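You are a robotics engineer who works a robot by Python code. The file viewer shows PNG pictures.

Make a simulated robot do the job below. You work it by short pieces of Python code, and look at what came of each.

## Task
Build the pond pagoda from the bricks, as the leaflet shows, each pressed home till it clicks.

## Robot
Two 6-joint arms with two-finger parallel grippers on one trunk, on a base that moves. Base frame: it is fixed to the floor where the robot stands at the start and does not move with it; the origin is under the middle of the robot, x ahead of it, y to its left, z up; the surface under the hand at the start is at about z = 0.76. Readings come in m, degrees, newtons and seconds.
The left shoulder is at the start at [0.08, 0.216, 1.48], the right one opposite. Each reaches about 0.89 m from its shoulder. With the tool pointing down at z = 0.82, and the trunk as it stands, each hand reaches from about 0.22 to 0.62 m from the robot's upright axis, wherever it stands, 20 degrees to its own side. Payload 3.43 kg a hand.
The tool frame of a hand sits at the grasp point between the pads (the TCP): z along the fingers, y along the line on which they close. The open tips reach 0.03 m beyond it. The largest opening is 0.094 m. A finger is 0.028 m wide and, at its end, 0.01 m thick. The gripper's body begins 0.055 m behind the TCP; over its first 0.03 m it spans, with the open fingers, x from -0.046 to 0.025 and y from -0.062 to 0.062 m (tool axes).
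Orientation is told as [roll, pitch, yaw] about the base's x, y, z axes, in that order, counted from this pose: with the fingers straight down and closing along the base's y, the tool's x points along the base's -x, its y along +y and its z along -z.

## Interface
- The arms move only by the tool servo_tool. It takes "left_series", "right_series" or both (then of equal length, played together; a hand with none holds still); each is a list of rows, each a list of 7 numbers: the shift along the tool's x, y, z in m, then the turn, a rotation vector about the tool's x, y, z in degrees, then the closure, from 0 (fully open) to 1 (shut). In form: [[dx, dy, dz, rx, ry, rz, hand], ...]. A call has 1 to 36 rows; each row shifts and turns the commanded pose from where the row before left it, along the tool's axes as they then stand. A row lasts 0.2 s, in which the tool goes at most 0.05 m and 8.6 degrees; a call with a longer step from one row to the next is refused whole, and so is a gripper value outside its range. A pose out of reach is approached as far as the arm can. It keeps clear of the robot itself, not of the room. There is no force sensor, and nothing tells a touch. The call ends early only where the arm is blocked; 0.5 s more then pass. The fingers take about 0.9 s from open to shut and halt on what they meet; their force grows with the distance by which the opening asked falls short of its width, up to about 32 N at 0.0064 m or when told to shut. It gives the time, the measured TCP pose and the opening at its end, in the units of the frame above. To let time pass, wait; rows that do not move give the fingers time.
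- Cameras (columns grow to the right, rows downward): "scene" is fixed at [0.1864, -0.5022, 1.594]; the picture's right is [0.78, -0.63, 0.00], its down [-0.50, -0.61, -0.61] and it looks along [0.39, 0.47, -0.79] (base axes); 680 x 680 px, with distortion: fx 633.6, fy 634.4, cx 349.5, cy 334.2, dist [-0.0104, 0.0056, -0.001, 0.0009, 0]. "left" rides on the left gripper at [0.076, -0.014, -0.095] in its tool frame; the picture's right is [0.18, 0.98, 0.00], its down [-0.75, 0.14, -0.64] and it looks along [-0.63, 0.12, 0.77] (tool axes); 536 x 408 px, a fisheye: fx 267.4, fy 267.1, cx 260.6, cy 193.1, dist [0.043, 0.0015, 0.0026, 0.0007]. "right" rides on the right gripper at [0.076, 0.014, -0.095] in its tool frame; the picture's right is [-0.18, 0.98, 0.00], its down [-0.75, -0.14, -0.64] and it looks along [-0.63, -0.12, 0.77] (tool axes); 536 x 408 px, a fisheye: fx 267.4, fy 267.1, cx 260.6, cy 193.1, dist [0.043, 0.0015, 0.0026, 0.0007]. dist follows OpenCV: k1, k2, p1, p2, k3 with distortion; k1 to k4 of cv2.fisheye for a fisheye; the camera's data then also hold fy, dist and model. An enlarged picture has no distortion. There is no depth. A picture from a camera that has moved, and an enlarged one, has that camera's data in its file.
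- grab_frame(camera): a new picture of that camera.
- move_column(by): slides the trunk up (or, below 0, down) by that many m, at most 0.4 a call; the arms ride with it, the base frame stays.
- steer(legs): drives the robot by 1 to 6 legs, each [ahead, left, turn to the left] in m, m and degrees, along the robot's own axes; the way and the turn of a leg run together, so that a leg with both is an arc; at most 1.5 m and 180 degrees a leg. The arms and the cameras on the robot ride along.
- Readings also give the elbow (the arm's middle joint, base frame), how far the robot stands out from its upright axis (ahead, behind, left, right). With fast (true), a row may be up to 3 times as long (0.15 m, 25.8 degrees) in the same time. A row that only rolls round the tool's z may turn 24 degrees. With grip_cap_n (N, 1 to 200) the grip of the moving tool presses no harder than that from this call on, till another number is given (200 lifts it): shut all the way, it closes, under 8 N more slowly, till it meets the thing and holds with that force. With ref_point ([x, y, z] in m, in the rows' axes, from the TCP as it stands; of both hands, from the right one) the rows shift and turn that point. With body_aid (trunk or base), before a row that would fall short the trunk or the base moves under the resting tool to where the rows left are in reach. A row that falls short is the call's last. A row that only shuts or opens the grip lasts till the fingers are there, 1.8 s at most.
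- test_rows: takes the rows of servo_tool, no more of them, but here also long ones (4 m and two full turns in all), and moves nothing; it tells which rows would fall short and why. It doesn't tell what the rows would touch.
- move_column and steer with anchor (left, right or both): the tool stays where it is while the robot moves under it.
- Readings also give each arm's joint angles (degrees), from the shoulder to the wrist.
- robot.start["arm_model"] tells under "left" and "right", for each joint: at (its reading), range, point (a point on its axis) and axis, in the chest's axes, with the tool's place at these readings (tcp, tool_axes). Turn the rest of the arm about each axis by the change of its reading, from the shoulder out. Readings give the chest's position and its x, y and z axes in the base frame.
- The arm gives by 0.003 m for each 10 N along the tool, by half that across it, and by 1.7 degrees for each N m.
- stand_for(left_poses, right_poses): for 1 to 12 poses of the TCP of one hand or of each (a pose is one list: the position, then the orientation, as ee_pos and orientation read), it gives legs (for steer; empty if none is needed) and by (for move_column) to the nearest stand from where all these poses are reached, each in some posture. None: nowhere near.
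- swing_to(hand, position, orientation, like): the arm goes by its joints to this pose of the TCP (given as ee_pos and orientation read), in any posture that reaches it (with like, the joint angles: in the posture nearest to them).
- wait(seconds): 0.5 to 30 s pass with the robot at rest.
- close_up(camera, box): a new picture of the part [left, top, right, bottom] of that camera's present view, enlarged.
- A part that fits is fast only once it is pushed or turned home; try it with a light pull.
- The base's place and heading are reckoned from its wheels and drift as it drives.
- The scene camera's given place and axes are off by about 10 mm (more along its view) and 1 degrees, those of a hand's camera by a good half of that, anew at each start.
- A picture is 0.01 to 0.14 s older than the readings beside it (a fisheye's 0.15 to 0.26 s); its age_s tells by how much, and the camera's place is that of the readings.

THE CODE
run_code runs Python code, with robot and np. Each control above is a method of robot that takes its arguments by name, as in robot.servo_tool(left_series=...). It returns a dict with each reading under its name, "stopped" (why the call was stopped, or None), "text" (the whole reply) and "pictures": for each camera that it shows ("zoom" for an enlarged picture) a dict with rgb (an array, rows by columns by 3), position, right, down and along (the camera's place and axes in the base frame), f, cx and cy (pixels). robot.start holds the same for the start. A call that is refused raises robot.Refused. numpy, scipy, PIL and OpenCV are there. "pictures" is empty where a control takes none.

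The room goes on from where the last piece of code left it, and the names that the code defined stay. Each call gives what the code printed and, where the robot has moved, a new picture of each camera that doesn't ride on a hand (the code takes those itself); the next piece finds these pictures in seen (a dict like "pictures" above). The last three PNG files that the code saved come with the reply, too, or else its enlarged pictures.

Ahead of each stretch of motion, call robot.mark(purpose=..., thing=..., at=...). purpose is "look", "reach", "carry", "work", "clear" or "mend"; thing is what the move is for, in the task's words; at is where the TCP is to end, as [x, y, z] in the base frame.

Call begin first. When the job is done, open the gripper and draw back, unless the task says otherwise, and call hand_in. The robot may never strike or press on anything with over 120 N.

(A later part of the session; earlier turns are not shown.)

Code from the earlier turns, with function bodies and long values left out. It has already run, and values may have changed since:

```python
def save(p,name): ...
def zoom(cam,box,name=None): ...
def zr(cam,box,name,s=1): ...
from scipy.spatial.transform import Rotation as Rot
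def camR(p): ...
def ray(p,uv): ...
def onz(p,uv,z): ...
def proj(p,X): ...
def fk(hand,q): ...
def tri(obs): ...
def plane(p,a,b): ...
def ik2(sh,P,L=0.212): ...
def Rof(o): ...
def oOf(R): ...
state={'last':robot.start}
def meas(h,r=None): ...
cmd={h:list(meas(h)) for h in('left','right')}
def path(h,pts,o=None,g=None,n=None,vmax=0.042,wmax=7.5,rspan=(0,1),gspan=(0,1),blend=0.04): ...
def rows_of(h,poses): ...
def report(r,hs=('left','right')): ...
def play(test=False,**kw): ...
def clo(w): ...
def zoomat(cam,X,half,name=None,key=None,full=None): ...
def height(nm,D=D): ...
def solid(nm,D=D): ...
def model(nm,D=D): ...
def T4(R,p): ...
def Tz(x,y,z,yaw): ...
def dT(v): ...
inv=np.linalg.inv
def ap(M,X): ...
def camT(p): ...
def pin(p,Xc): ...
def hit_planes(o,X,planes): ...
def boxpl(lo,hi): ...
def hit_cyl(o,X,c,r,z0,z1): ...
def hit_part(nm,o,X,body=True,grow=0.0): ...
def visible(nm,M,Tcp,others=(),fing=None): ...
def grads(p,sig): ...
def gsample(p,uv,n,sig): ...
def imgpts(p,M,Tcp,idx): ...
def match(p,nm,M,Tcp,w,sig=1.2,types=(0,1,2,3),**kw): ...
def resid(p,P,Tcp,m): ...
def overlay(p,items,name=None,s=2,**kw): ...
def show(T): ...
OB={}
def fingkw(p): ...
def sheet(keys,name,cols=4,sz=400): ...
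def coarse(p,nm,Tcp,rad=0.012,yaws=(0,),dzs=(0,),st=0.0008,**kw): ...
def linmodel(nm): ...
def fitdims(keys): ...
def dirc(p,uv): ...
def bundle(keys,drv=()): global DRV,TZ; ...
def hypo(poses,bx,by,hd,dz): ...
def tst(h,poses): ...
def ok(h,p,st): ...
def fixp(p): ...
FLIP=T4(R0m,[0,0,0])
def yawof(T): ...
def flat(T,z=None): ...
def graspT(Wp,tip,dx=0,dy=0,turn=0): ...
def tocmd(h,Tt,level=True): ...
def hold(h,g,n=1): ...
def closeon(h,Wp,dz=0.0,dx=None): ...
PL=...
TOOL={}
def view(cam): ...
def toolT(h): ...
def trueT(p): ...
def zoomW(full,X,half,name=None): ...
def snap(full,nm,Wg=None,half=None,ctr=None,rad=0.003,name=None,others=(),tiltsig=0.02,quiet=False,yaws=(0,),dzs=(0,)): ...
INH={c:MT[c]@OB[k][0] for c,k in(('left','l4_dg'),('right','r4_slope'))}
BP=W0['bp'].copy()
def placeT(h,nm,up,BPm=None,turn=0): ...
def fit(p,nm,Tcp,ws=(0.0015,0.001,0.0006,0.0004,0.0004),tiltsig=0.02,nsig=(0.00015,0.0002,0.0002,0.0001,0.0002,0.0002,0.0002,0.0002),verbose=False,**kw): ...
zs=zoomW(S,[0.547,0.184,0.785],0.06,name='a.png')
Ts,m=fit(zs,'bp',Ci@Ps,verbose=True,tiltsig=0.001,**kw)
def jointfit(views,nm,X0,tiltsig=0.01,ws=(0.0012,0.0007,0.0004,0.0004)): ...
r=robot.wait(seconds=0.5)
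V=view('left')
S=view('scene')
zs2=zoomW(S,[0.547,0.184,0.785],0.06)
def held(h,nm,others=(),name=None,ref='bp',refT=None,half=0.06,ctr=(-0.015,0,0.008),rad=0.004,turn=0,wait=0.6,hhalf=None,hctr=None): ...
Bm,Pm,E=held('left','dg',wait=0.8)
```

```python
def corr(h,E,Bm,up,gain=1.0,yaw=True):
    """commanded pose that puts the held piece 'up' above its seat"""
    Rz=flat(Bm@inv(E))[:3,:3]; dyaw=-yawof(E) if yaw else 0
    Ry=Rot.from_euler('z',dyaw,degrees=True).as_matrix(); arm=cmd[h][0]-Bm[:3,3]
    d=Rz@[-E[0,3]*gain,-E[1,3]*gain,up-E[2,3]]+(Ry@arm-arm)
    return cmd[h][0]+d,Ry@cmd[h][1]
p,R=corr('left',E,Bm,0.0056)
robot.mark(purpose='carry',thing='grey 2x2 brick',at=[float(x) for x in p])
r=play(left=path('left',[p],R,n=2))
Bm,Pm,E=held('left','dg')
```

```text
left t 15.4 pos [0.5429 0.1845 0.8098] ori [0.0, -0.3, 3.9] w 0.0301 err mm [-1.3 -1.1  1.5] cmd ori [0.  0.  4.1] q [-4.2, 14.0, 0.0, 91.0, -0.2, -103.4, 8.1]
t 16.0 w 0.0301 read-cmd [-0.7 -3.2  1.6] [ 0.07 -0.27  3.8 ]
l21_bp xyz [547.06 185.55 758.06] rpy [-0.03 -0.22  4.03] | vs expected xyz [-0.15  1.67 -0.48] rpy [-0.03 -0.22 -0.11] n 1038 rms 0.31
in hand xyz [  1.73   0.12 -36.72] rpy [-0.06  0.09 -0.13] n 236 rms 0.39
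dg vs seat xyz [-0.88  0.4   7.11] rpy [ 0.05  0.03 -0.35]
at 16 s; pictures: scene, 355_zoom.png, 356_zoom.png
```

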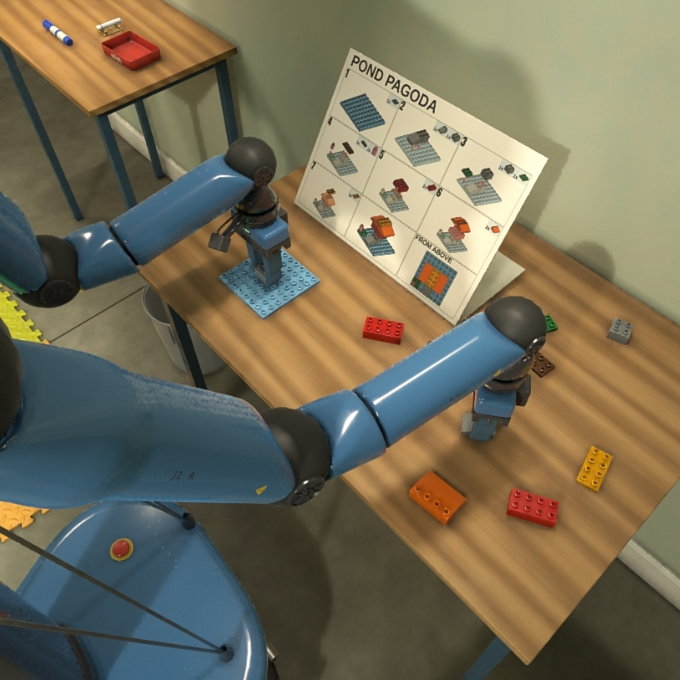

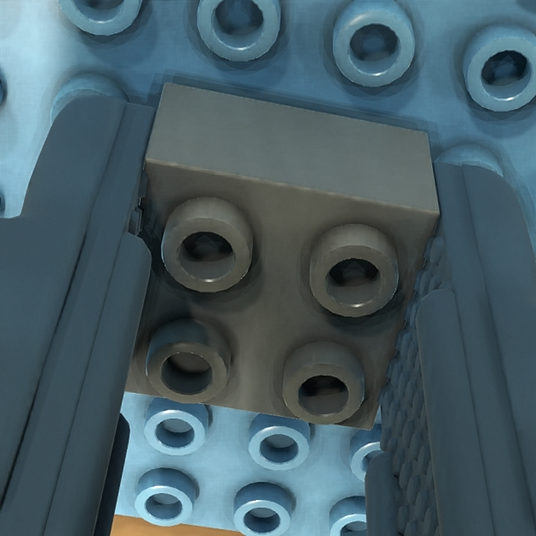

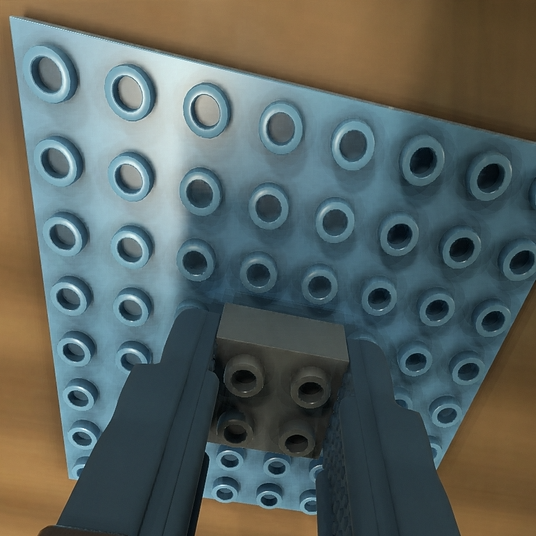

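```python
p,R=corr('left',E,Bm,0.0,gain=0.6)
robot.mark(purpose='work',thing='grey 2x2 brick',at=[float(x) for x in p])
r=play(left=path('left',[p],R,n=3))
Bm,Pm,E=held('left','dg')
```

```text
left t 16.8 pos [0.5429 0.1833 0.8059] ori [-0.1, -0.5, 4.4] w 0.0301 err mm [-1.9 -2.1  4.7] cmd ori [0.   0.   4.46] q [-4.2, 13.8, 0.0, 90.6, -0.2, -102.6, 8.6]
t 17.4 w 0.0301 read-cmd [-0.6 -2.3  5.3] [ 0.01 -0.5   4.39]
l23_bp xyz [545.76 184.94 758.05] rpy [-0.55  0.23  4.1 ] | vs expected xyz [-1.49  1.15 -0.49] rpy [-0.55  0.23 -0.04] n 621 rms 0.87
in hand xyz [  1.71   0.12 -36.74] rpy [-0.05  0.11 -0.11] n 238 rms 0.36
dg vs seat xyz [ 1.03  0.59 -0.  ] rpy [ 0.5  -0.62  0.17]
at 17 s; pictures: scene, 361_zoom.png, 362_zoom.png
```

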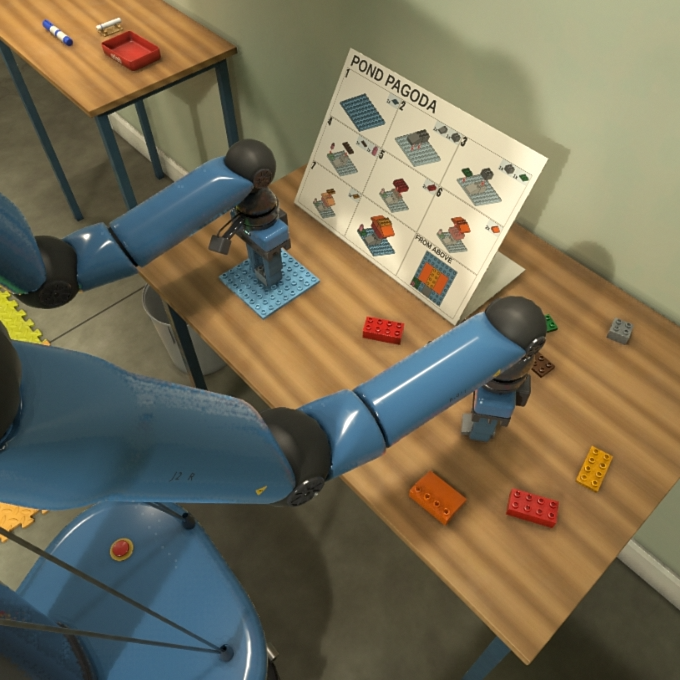

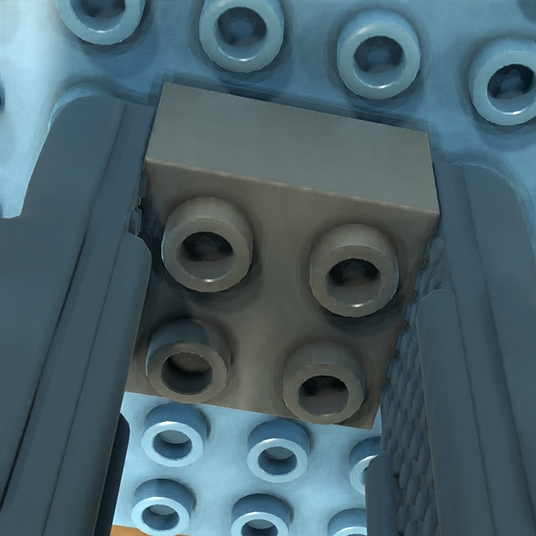

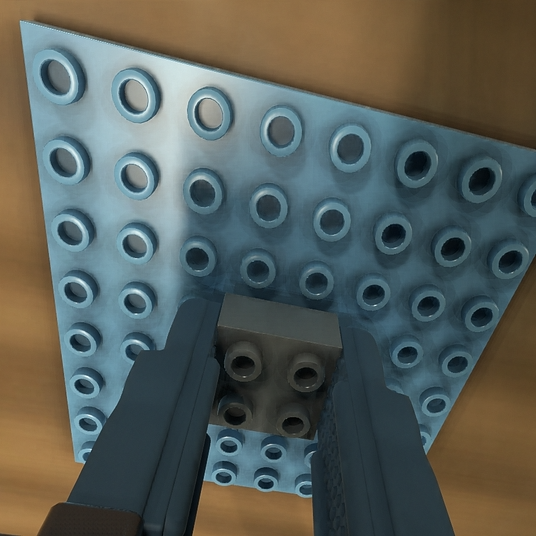

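```python
def held(h,nm,others=(),name=None,half=0.06,ctr=(-0.015,0,0.008),rad=0.003,turn=0,wait=0.6,hhalf=None,hctr=None):
    """wait for the arm to settle; measure the held piece against its seat"""
    if wait: r=robot.wait(seconds=wait); state['last']=r
    V=view(h); print('t',state['last']['clock'],'w',state['last'][h+'_gripper_width'],'read-cmd',((V['read']-cmd[h][0])*1000).round(1),oOf(TOOL[h][:3,:3]).round(2))
    Bm=snap(V,nm,TOOL[h]@INH[h],rad=0.002,quiet=True,half=hhalf,ctr=hctr,name=name and name+'1.png',dzs=(0,)); k1=state['key']
    G=Tz(*(cmd[h][0]-V['read']),0)@BP
    Pm=snap(V,'bp',G,half=half,ctr=list(ctr),others=[(nm,Bm)]+[(n,G@PL[n]) for n in others],rad=rad,dzs=(-0.0015,0,0.0015),name=name and name+'2.png')
    E=inv(Pm@PL[nm]@Tz(0,0,0,turn))@Bm; print('in hand',show(FLIP@inv(TOOL[h])@Bm),'n',len(OB[k1][1]['idx']),'rms',round(OB[k1][1]['rms'],2)); print(nm,'vs seat',show(E))
    return Bm,Pm,E
Bm,Pm,E=held('left','dg',wait=0,name='h')
```

```text
t 17.4 w 0.0301 read-cmd [-0.6 -2.3  5.3] [ 0.01 -0.5   4.39]
l25_bp xyz [547.8  185.61 753.78] rpy [-0.08 -0.14  4.08] | vs expected xyz [-0.2  -0.54  0.53] rpy [-0.08 -0.14 -0.06] n 1044 rms 0.3
in hand xyz [  1.75   0.11 -36.79] rpy [-0.08  0.08 -0.13] n 236 rms 0.33
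dg vs seat xyz [-0.95  0.11  4.22] rpy [ 0.   -0.28  0.18]
at 17 s; pictures: h1.png, h2.png
```

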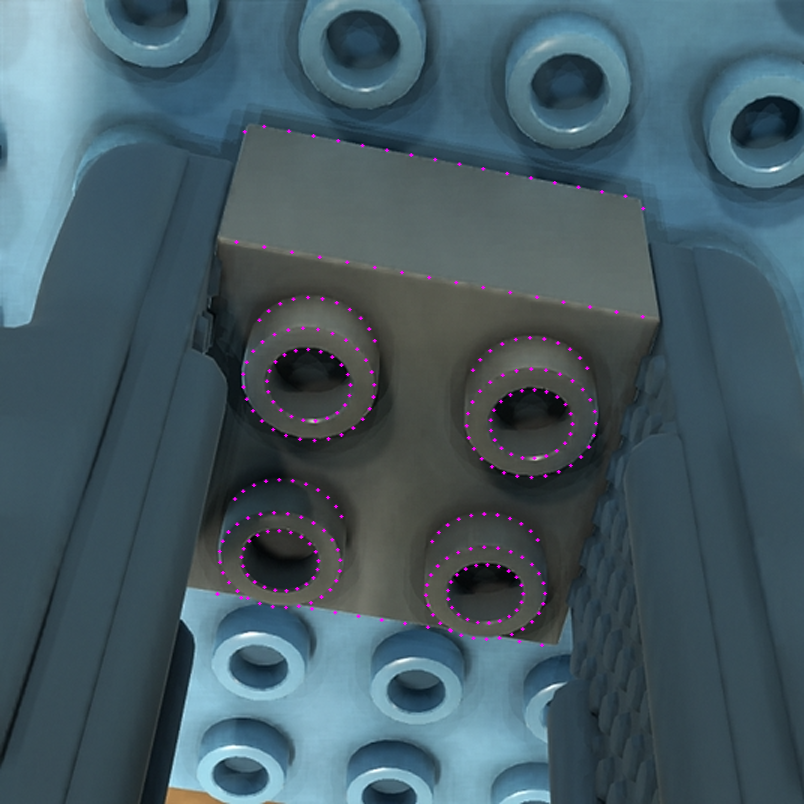

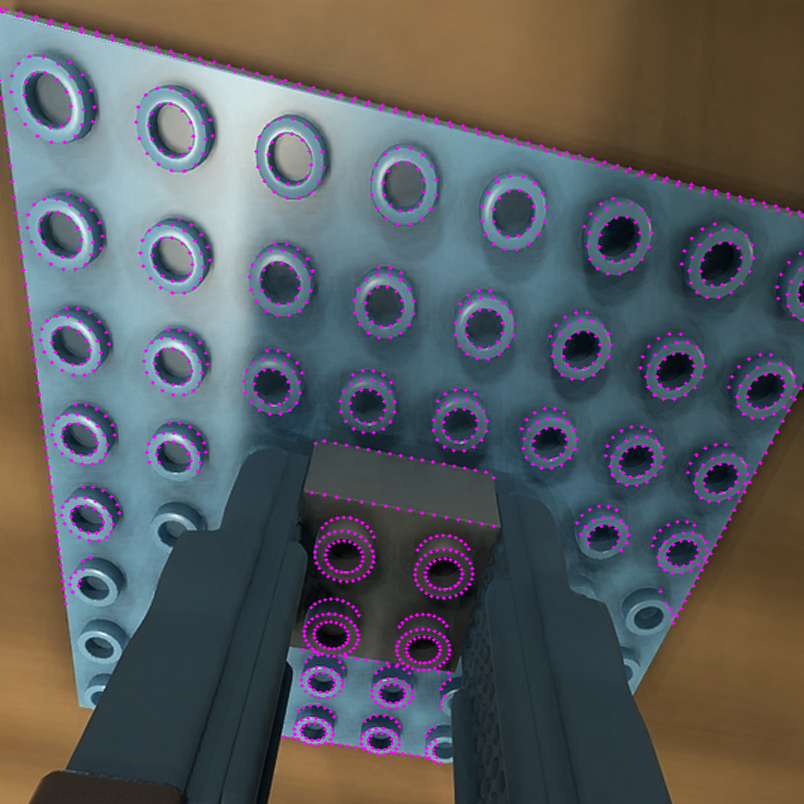

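```python
Rb=flat(Pm)[:3,:3]
p=cmd['left'][0]+Rb@[0.0015,0,0.0]
r=play(left=path('left',[p],n=2))
Bm,Pm,E=held('left','dg',name='h')
```

```text
left t 17.9 pos [0.5431 0.1833 0.8059] ori [-0.1, -0.4, 4.4] w 0.0301 err mm [-3.2 -2.2  4.7] cmd ori [0.   0.   4.46] q [-4.1, 13.9, 0.0, 90.5, -0.1, -102.7, 8.5]
t 18.5 w 0.0301 read-cmd [-1.2 -2.7  4.2] [-0.01 -0.4   4.45]
l27_bp xyz [549.21 185.69 753.75] rpy [-0.07 -0.17  4.2 ] | vs expected xyz [ 0.6  -1.   -0.63] rpy [-0.07 -0.17  0.07] n 1039 rms 0.32
in hand xyz [  1.75   0.12 -36.8 ] rpy [-0.04  0.07 -0.1 ] n 236 rms 0.36
dg vs seat xyz [-0.93  0.14  4.23] rpy [ 0.02 -0.15  0.14]
at 19 s; pictures: scene, h1.png, h2.png
```

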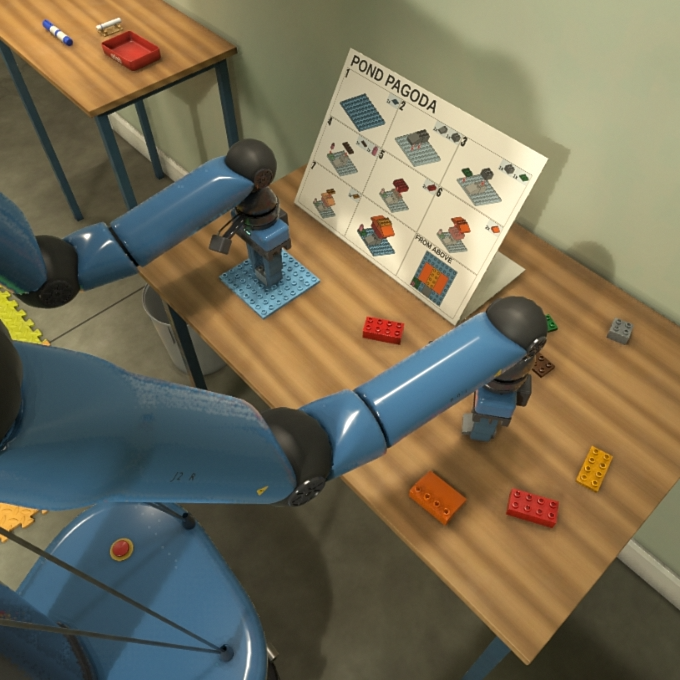

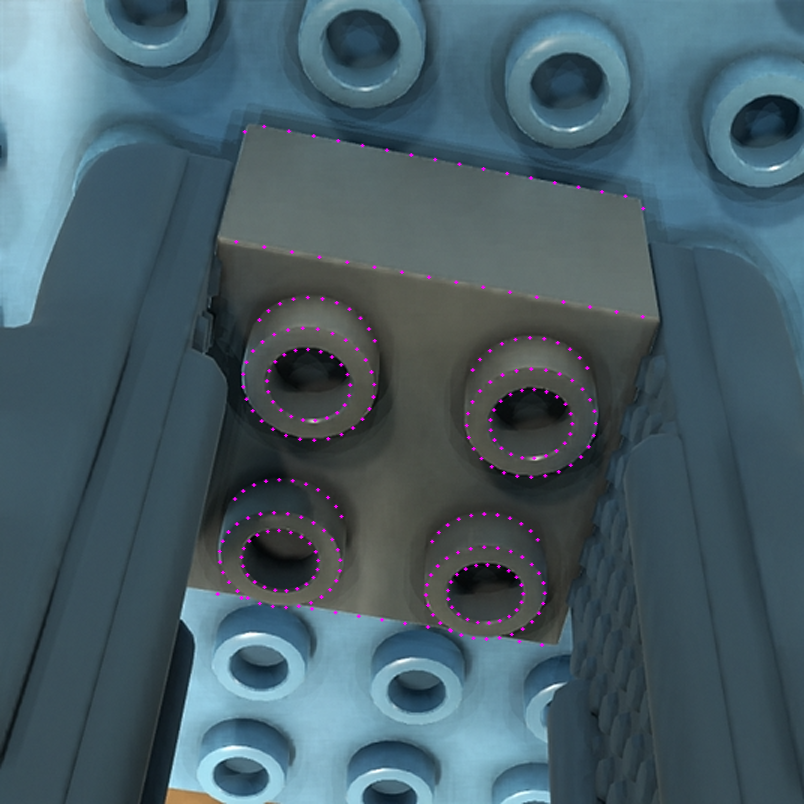

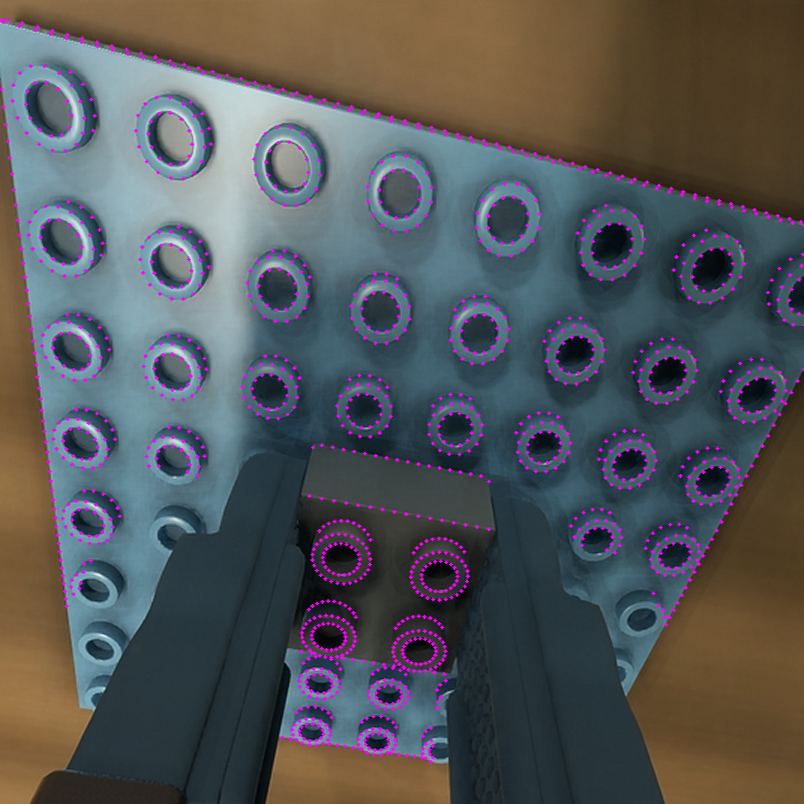

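```python
p=cmd['left'][0]+[0,0,-0.004]
robot.mark(purpose='work',thing='grey 2x2 brick',at=[float(x) for x in p])
r=play(left=path('left',[p],n=3))
Bm,Pm,E=held('left','dg',name='h')
```

```text
left t 19.2 pos [0.546  0.1829 0.8067] ori [-0.1, -0.6, 4.4] w 0.0301 err mm [-0.3 -2.6  9.5] cmd ori [0.   0.   4.46] q [-4.1, 14.0, 0.0, 90.3, -0.1, -102.4, 8.4]
t 19.8 w 0.0301 read-cmd [-0.4 -3.8  9.7] [-0.01 -0.74  4.24]
l29_bp xyz [549.43 185.7  749.87] rpy [-0.07 -0.29  3.99] | vs expected xyz [ 1.57 -2.08  1.04] rpy [-0.07 -0.29 -0.14] n 1047 rms 0.29
in hand xyz [  1.8    0.13 -36.85] rpy [-0.04  0.04 -0.1 ] n 237 rms 0.36
dg vs seat xyz [-0.86  0.14  4.09] rpy [ 0.03 -0.41  0.14]
at 20 s; pictures: scene, h1.png, h2.png
```

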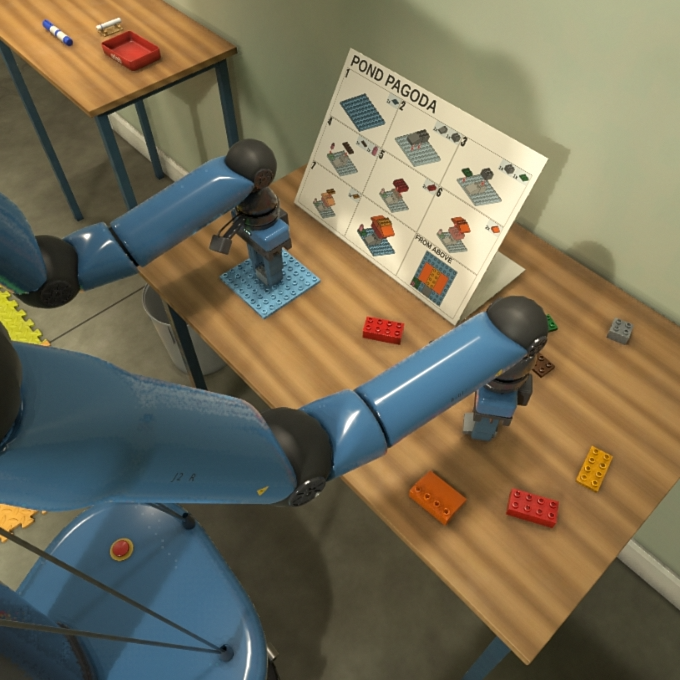

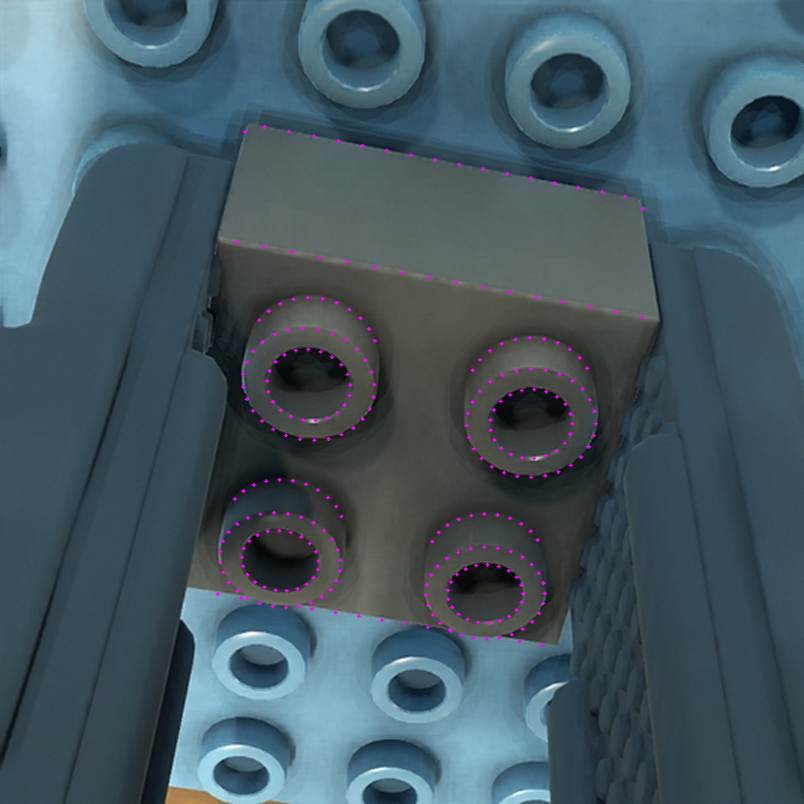

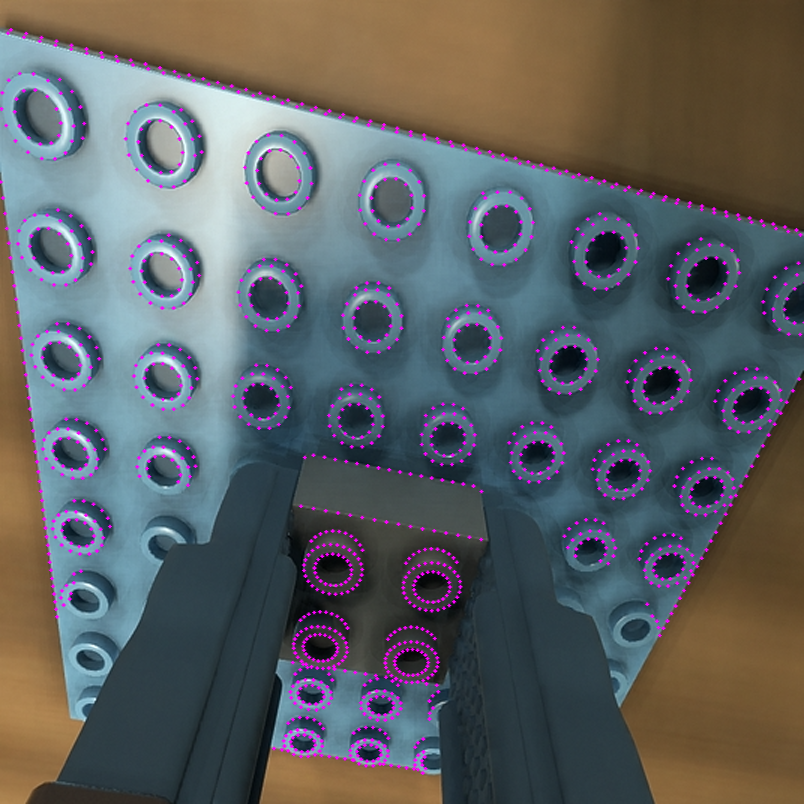

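```python
p=cmd['left'][0]+[0,0,0.009]+Rb@[-0.0004,0,0]
robot.mark(purpose='mend',thing='grey 2x2 brick',at=[float(x) for x in p])
r=play(left=path('left',[p],n=3))
Bm,Pm,E=held('left','dg',name='h')
```

```text
left t 21.2 pos [0.546  0.1834 0.8068] ori [0.0, -0.2, 4.4] w 0.0301 err mm [ 0.1 -2.1  0.6] cmd ori [0.   0.   4.46] q [-4.1, 14.0, 0.0, 90.6, -0.1, -103.0, 8.5]
t 21.8 w 0.0301 read-cmd [-0.3 -3.   1.2] [ 0.05 -0.22  4.33]
l31_bp xyz [549.77 185.19 758.73] rpy [-0.01 -0.22  4.05] | vs expected xyz [ 2.04 -1.85  1.42] rpy [-0.01 -0.22 -0.08] n 1032 rms 0.31
in hand xyz [  1.73   0.13 -36.8 ] rpy [-0.04  0.12 -0.11] n 237 rms 0.34
dg vs seat xyz [-1.97  0.72  4.26] rpy [0.02 0.12 0.17]
at 22 s; pictures: scene, h1.png, h2.png
```

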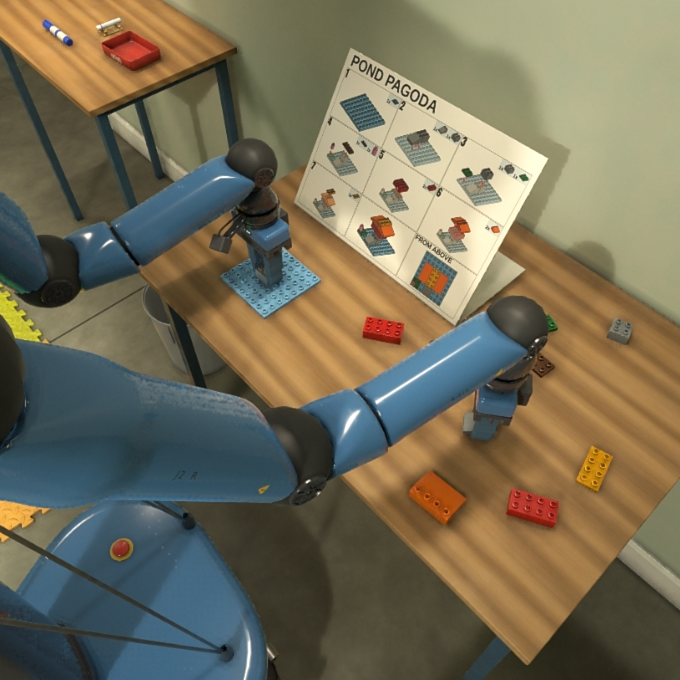

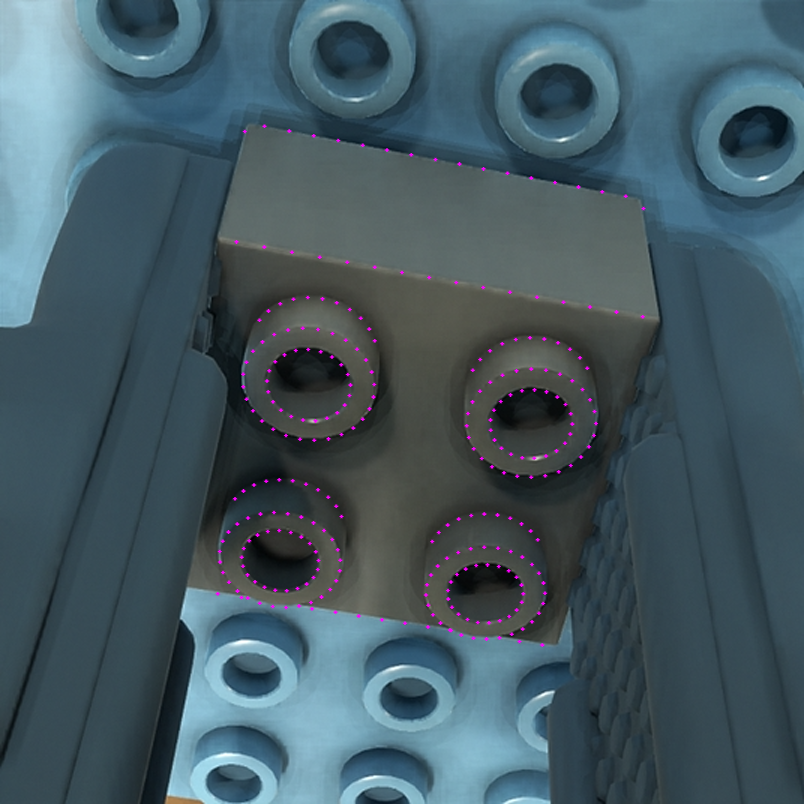

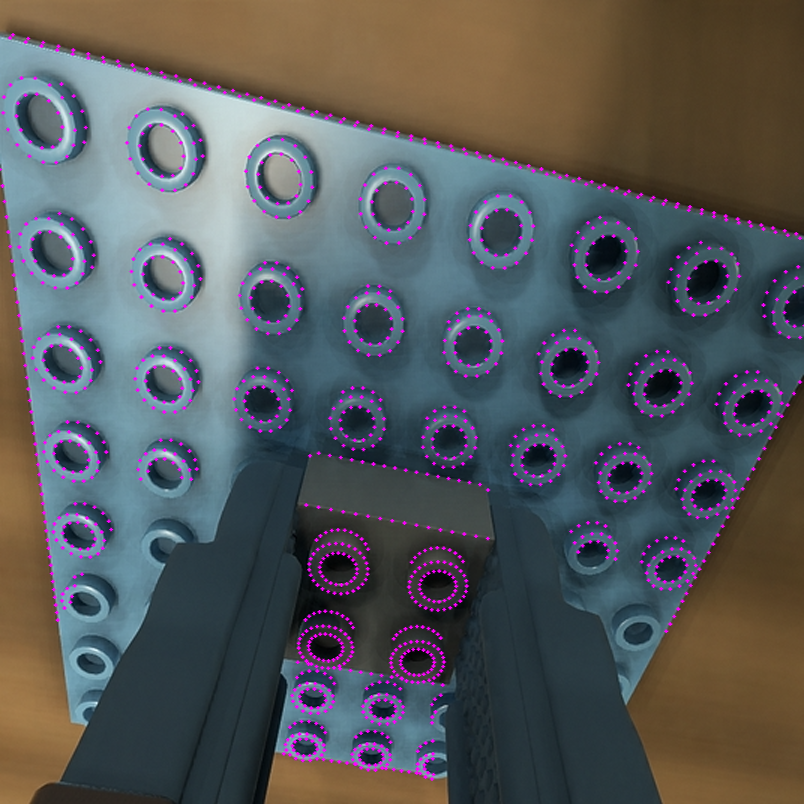

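```python
def scenebp(others=(),name=None,h=None,half=0.1):
    S=view('scene'); p=zoomW(S,ap(BP,[[0,0,0.02]])[0],half); Ci=inv(p['T']); kw={'others':[(n,Ci@BP@PL[n]) for n in others]}
    if h: kw['fing']=(Ci@T4(cmd[h][1],cmd[h][0]),state['last'][h+'_gripper_width'])
    T=coarse(p,'bp',Ci@BP,rad=0.006,st=0.0005,**kw); T,m=fit(p,'bp',T,tiltsig=0.001,**kw); Wm=p['T']@T
    # slide along the view ray to the table's height
    o=p['T'][:3,3]; Wm[:3,3]=o+(Wm[:3,3]-o)*(0.7587-o[2])/(Wm[2,3]-o[2])
    print('scene bp',show(Wm),'vs BP',show(inv(BP)@Wm),len(m['idx']),round(m['rms'],2))
    if name: save(p,name)
    return flat(Wm)
Ws=scenebp(['dg'],'a.png','left',half=0.07)
```

```text
scene bp xyz [549.47 183.37 758.7 ] rpy [0.01 0.02 4.14] vs BP xyz [ 2.1  -0.68  0.16] rpy [0.01 0.02 0.01] 1207 0.24
at 22 s; pictures: a.png
```

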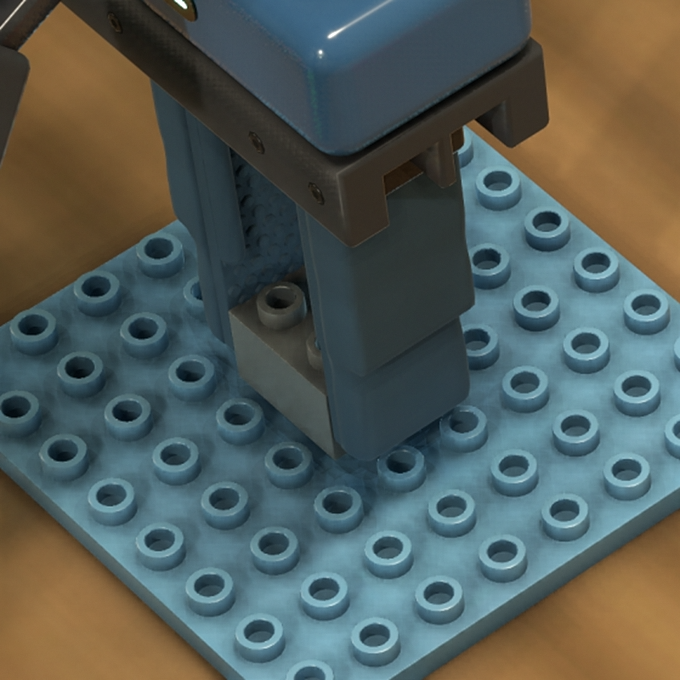

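```python
BP=Ws.copy()
p,R=corr('left',E,Bm,0.0058)
p0=cmd['left'][0]
robot.mark(purpose='mend',thing='grey 2x2 brick',at=[float(x) for x in p])
r=play(left=[(np.array([p0[0],p0[1],p[2]]),cmd['left'][1],1.0),(p,R,1.0)])
Bm,Pm,E=held('left','dg',name='h')
```

```text
left t 22.7 pos [0.5466 0.1829 0.8075] ori [0.0, -0.2, 4.4] w 0.0301 err mm [-1.3 -2.  -0.2] cmd ori [0.   0.   4.29] q [-4.1, 14.4, 0.0, 90.3, -0.1, -103.0, 8.5]
t 23.3 w 0.0301 read-cmd [ 0.5 -0.7 -0.3] [ 0.01 -0.18  4.39]
l33_bp xyz [549.6  184.58 759.08] rpy [-0.05 -0.22  4.12] | vs expected xyz [0.69 0.45 0.11] rpy [-0.05 -0.22 -0.02] n 1030 rms 0.32
in hand xyz [  1.86   0.09 -36.92] rpy [-0.17 -0.04 -0.18] n 237 rms 0.4
dg vs seat xyz [0.32 0.53 5.32] rpy [-0.11 -0.    0.09]
at 23 s; pictures: scene, h1.png, h2.png
```

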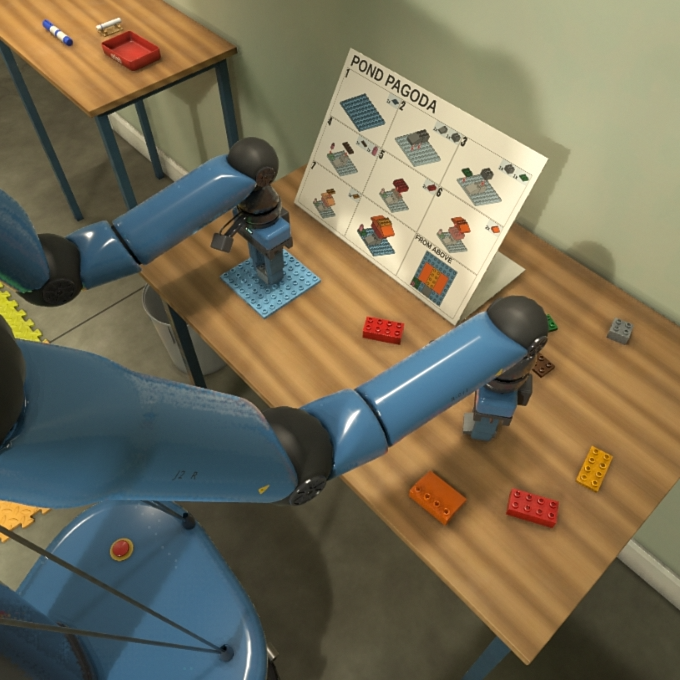

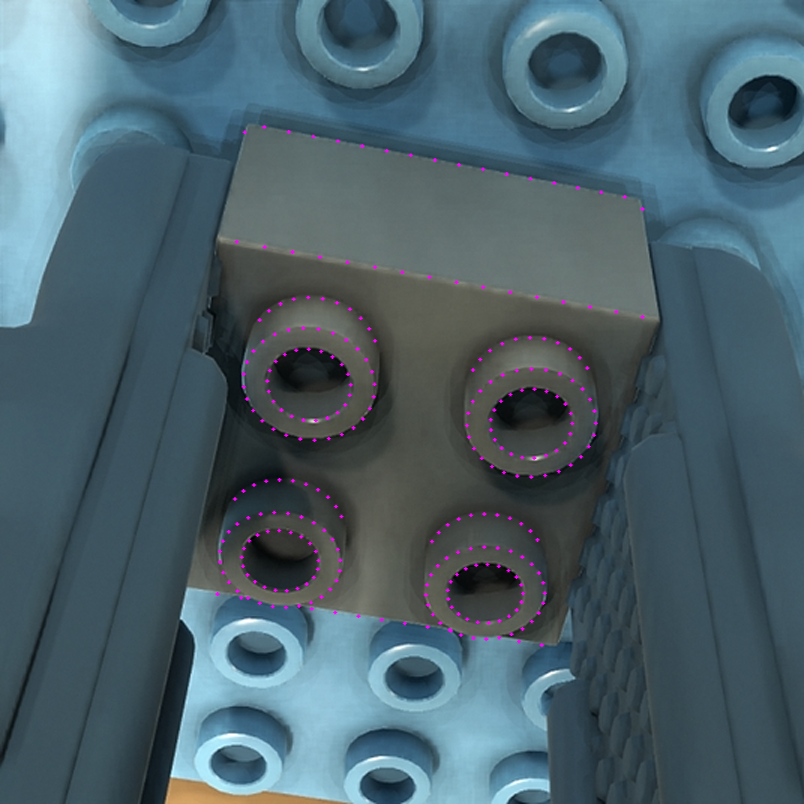

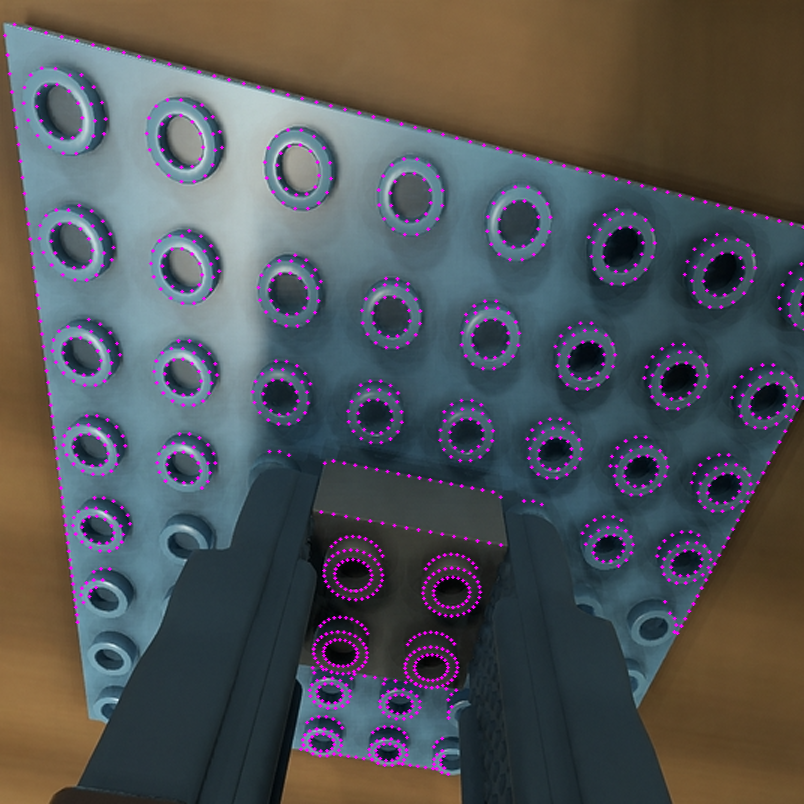

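```python
Rb=flat(Pm)[:3,:3]; p0=cmd['left'][0]; p1=p0+Rb@[-0.0001,-0.0006,0]
robot.mark(purpose='work',thing='grey 2x2 brick',at=[float(x) for x in p1+[0,0,-0.003]])
R=cmd['left'][1]
r=play(left=[(p1,R,1.0),(p1+[0,0,-0.0015],R,1.0),(p1+[0,0,-0.003],R,1.0)])
Bm,Pm,E=held('left','dg',name='h')
```

```text
left t 24.3 pos [0.546  0.1832 0.8065] ori [0.0, -0.2, 4.4] w 0.0301 err mm [-1.8 -1.1  1.8] cmd ori [0.   0.   4.29] q [-4.3, 14.2, 0.0, 90.2, -0.1, -102.7, 8.6]
t 24.9 w 0.0301 read-cmd [-0.2 -2.3  1.1] [-0.01 -0.17  4.38]
l35_bp xyz [549.75 184.5  757.49] rpy [-0.04 -0.15  4.25] | vs expected xyz [-0.03 -1.21 -0.09] rpy [-0.04 -0.15  0.1 ] n 1019 rms 0.32
in hand xyz [  1.85   0.13 -36.9 ] rpy [-0.05 -0.04 -0.11] n 238 rms 0.4
dg vs seat xyz [0.05 0.05 3.92] rpy [-0.02 -0.06  0.03]
at 25 s; pictures: scene, h1.png, h2.png
```

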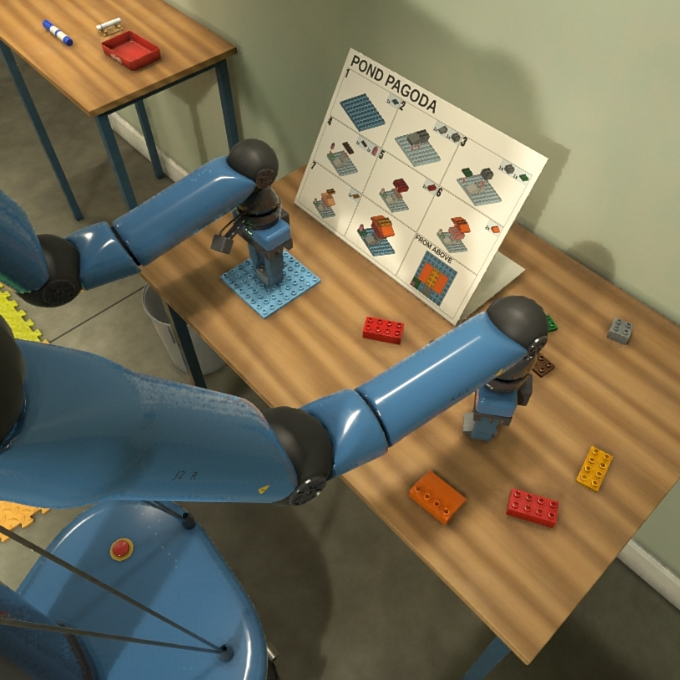

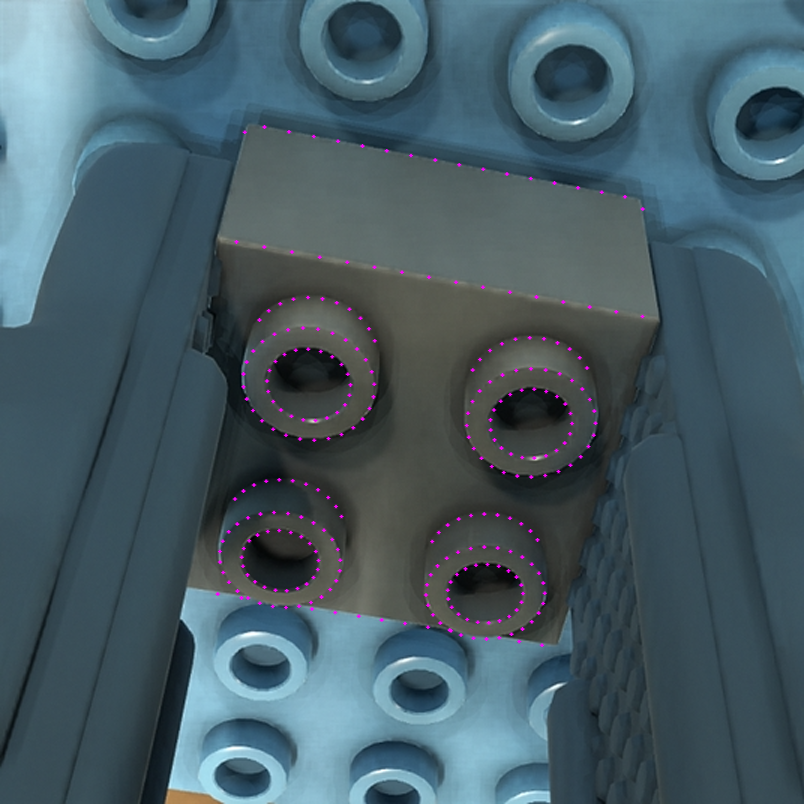

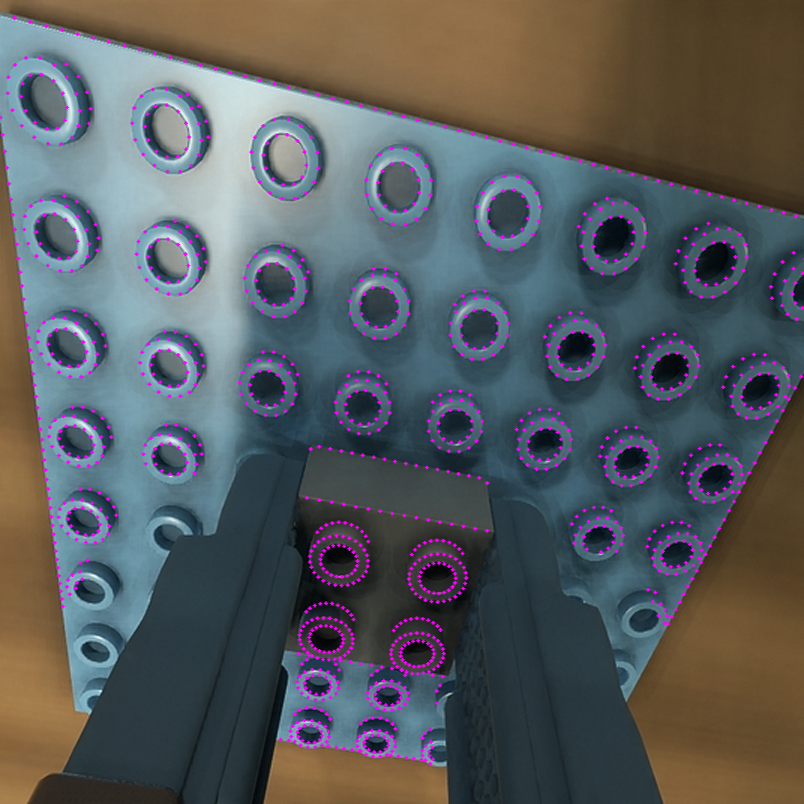

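```python
p=cmd['left'][0]+[0,0,-0.007]
robot.mark(purpose='work',thing='grey 2x2 brick',at=[float(x) for x in p])
r=play(left=path('left',[p],n=4))
Bm,Pm,E=held('left','dg',name='h')
```

```text
left t 25.8 pos [0.5463 0.1819 0.802 ] ori [0.0, -0.2, 4.4] w 0.0301 err mm [-1.5 -2.4  4.3] cmd ori [0.   0.   4.29] q [-4.3, 14.2, 0.0, 89.5, -0.1, -102.1, 8.6]
t 26.4 w 0.0301 read-cmd [-0.5 -2.2  4.3] [ 0.08 -0.29  4.39]
l37_bp xyz [549.81 184.57 754.43] rpy [-0.05 -0.26  4.2 ] | vs expected xyz [-0.26 -0.96  0.04] rpy [-0.05 -0.26  0.06] n 1016 rms 0.32
in hand xyz [  1.65   0.11 -36.67] rpy [-0.1   0.16 -0.13] n 230 rms 0.36
dg vs seat xyz [-0.14  0.02  0.21] rpy [0.03 0.13 0.06]
at 26 s; pictures: scene, h1.png, h2.png
```

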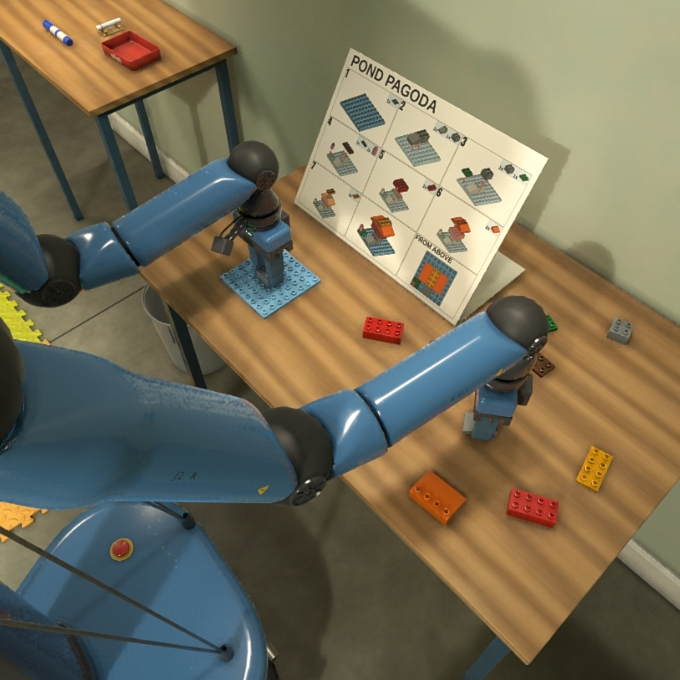

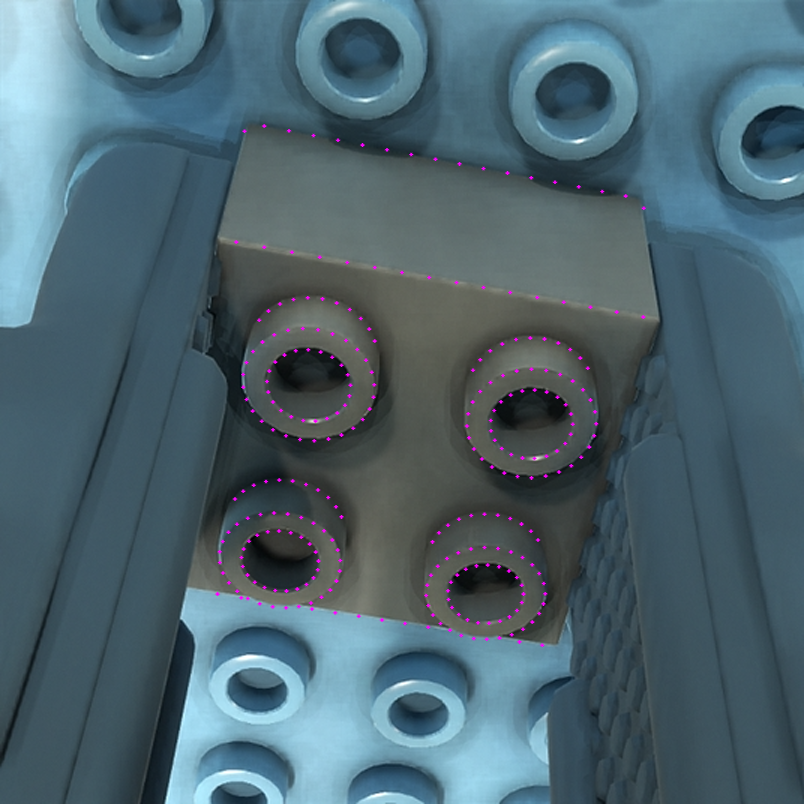

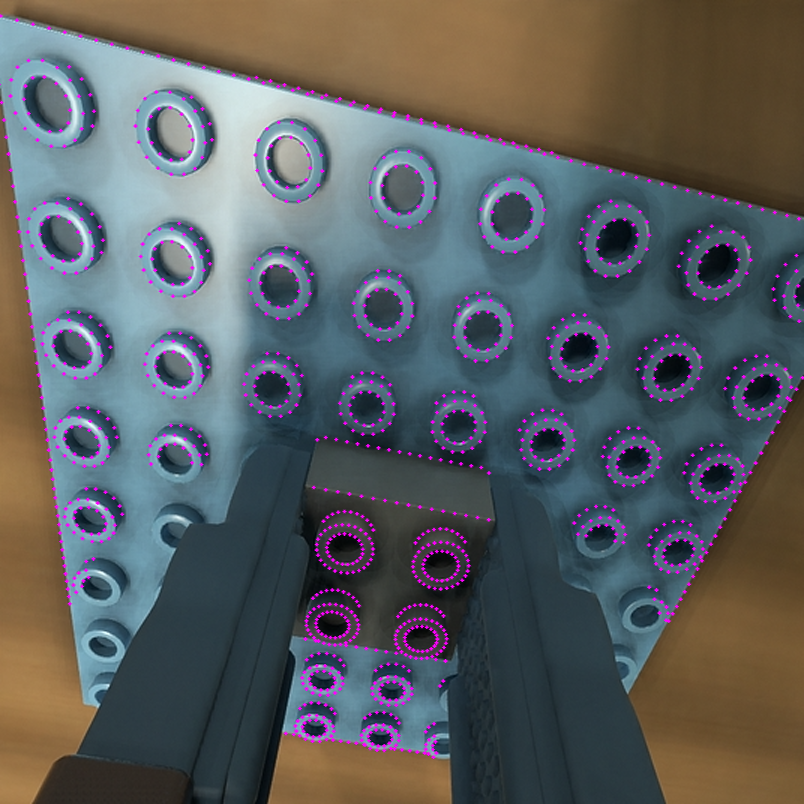

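```python
p=cmd['left'][0]+[0,0,0.0043+0.0018]
robot.mark(purpose='work',thing='grey 2x2 brick (light pull)',at=[float(x) for x in p])
r=play(left=path('left',[p],n=3))
Bm,Pm,E=held('left','dg',name='h')
S=view('scene'); z=zoomW(S,[0.549,0.184,0.775],0.1); Ci=inv(z['T']); T,m=fit(z,'bp',coarse(z,'bp',Ci@BP,rad=0.003,st=0.0005),others=[('dg',Ci@BP@PL['dg'])]); print('scene',show(z['T']@T))
```

```text
left t 27.8 pos [0.5473 0.1833 0.8034] ori [0.0, -0.1, 4.4] w 0.0301 err mm [-0.5 -1.  -0.4] cmd ori [0.   0.   4.29] q [-4.2, 14.2, 0.0, 89.9, -0.1, -102.6, 8.5]
t 28.4 w 0.0301 read-cmd [0.1 0.1 0.2] [ 0.07 -0.16  4.39]
l39_bp xyz [549.69 184.57 759.95] rpy [ 0.02 -0.14  4.23] | vs expected xyz [0.45 1.28 1.46] rpy [ 0.02 -0.14  0.09] n 1006 rms 0.31
in hand xyz [  1.74   0.11 -36.78] rpy [-0.08  0.1  -0.11] n 232 rms 0.39
dg vs seat xyz [-0.03  0.02  0.69] rpy [-0.03  0.09  0.04]
scene xyz [548.89 183.14 761.12] rpy [0.01 0.09 4.26]
at 28 s; pictures: scene, h1.png, h2.png
```

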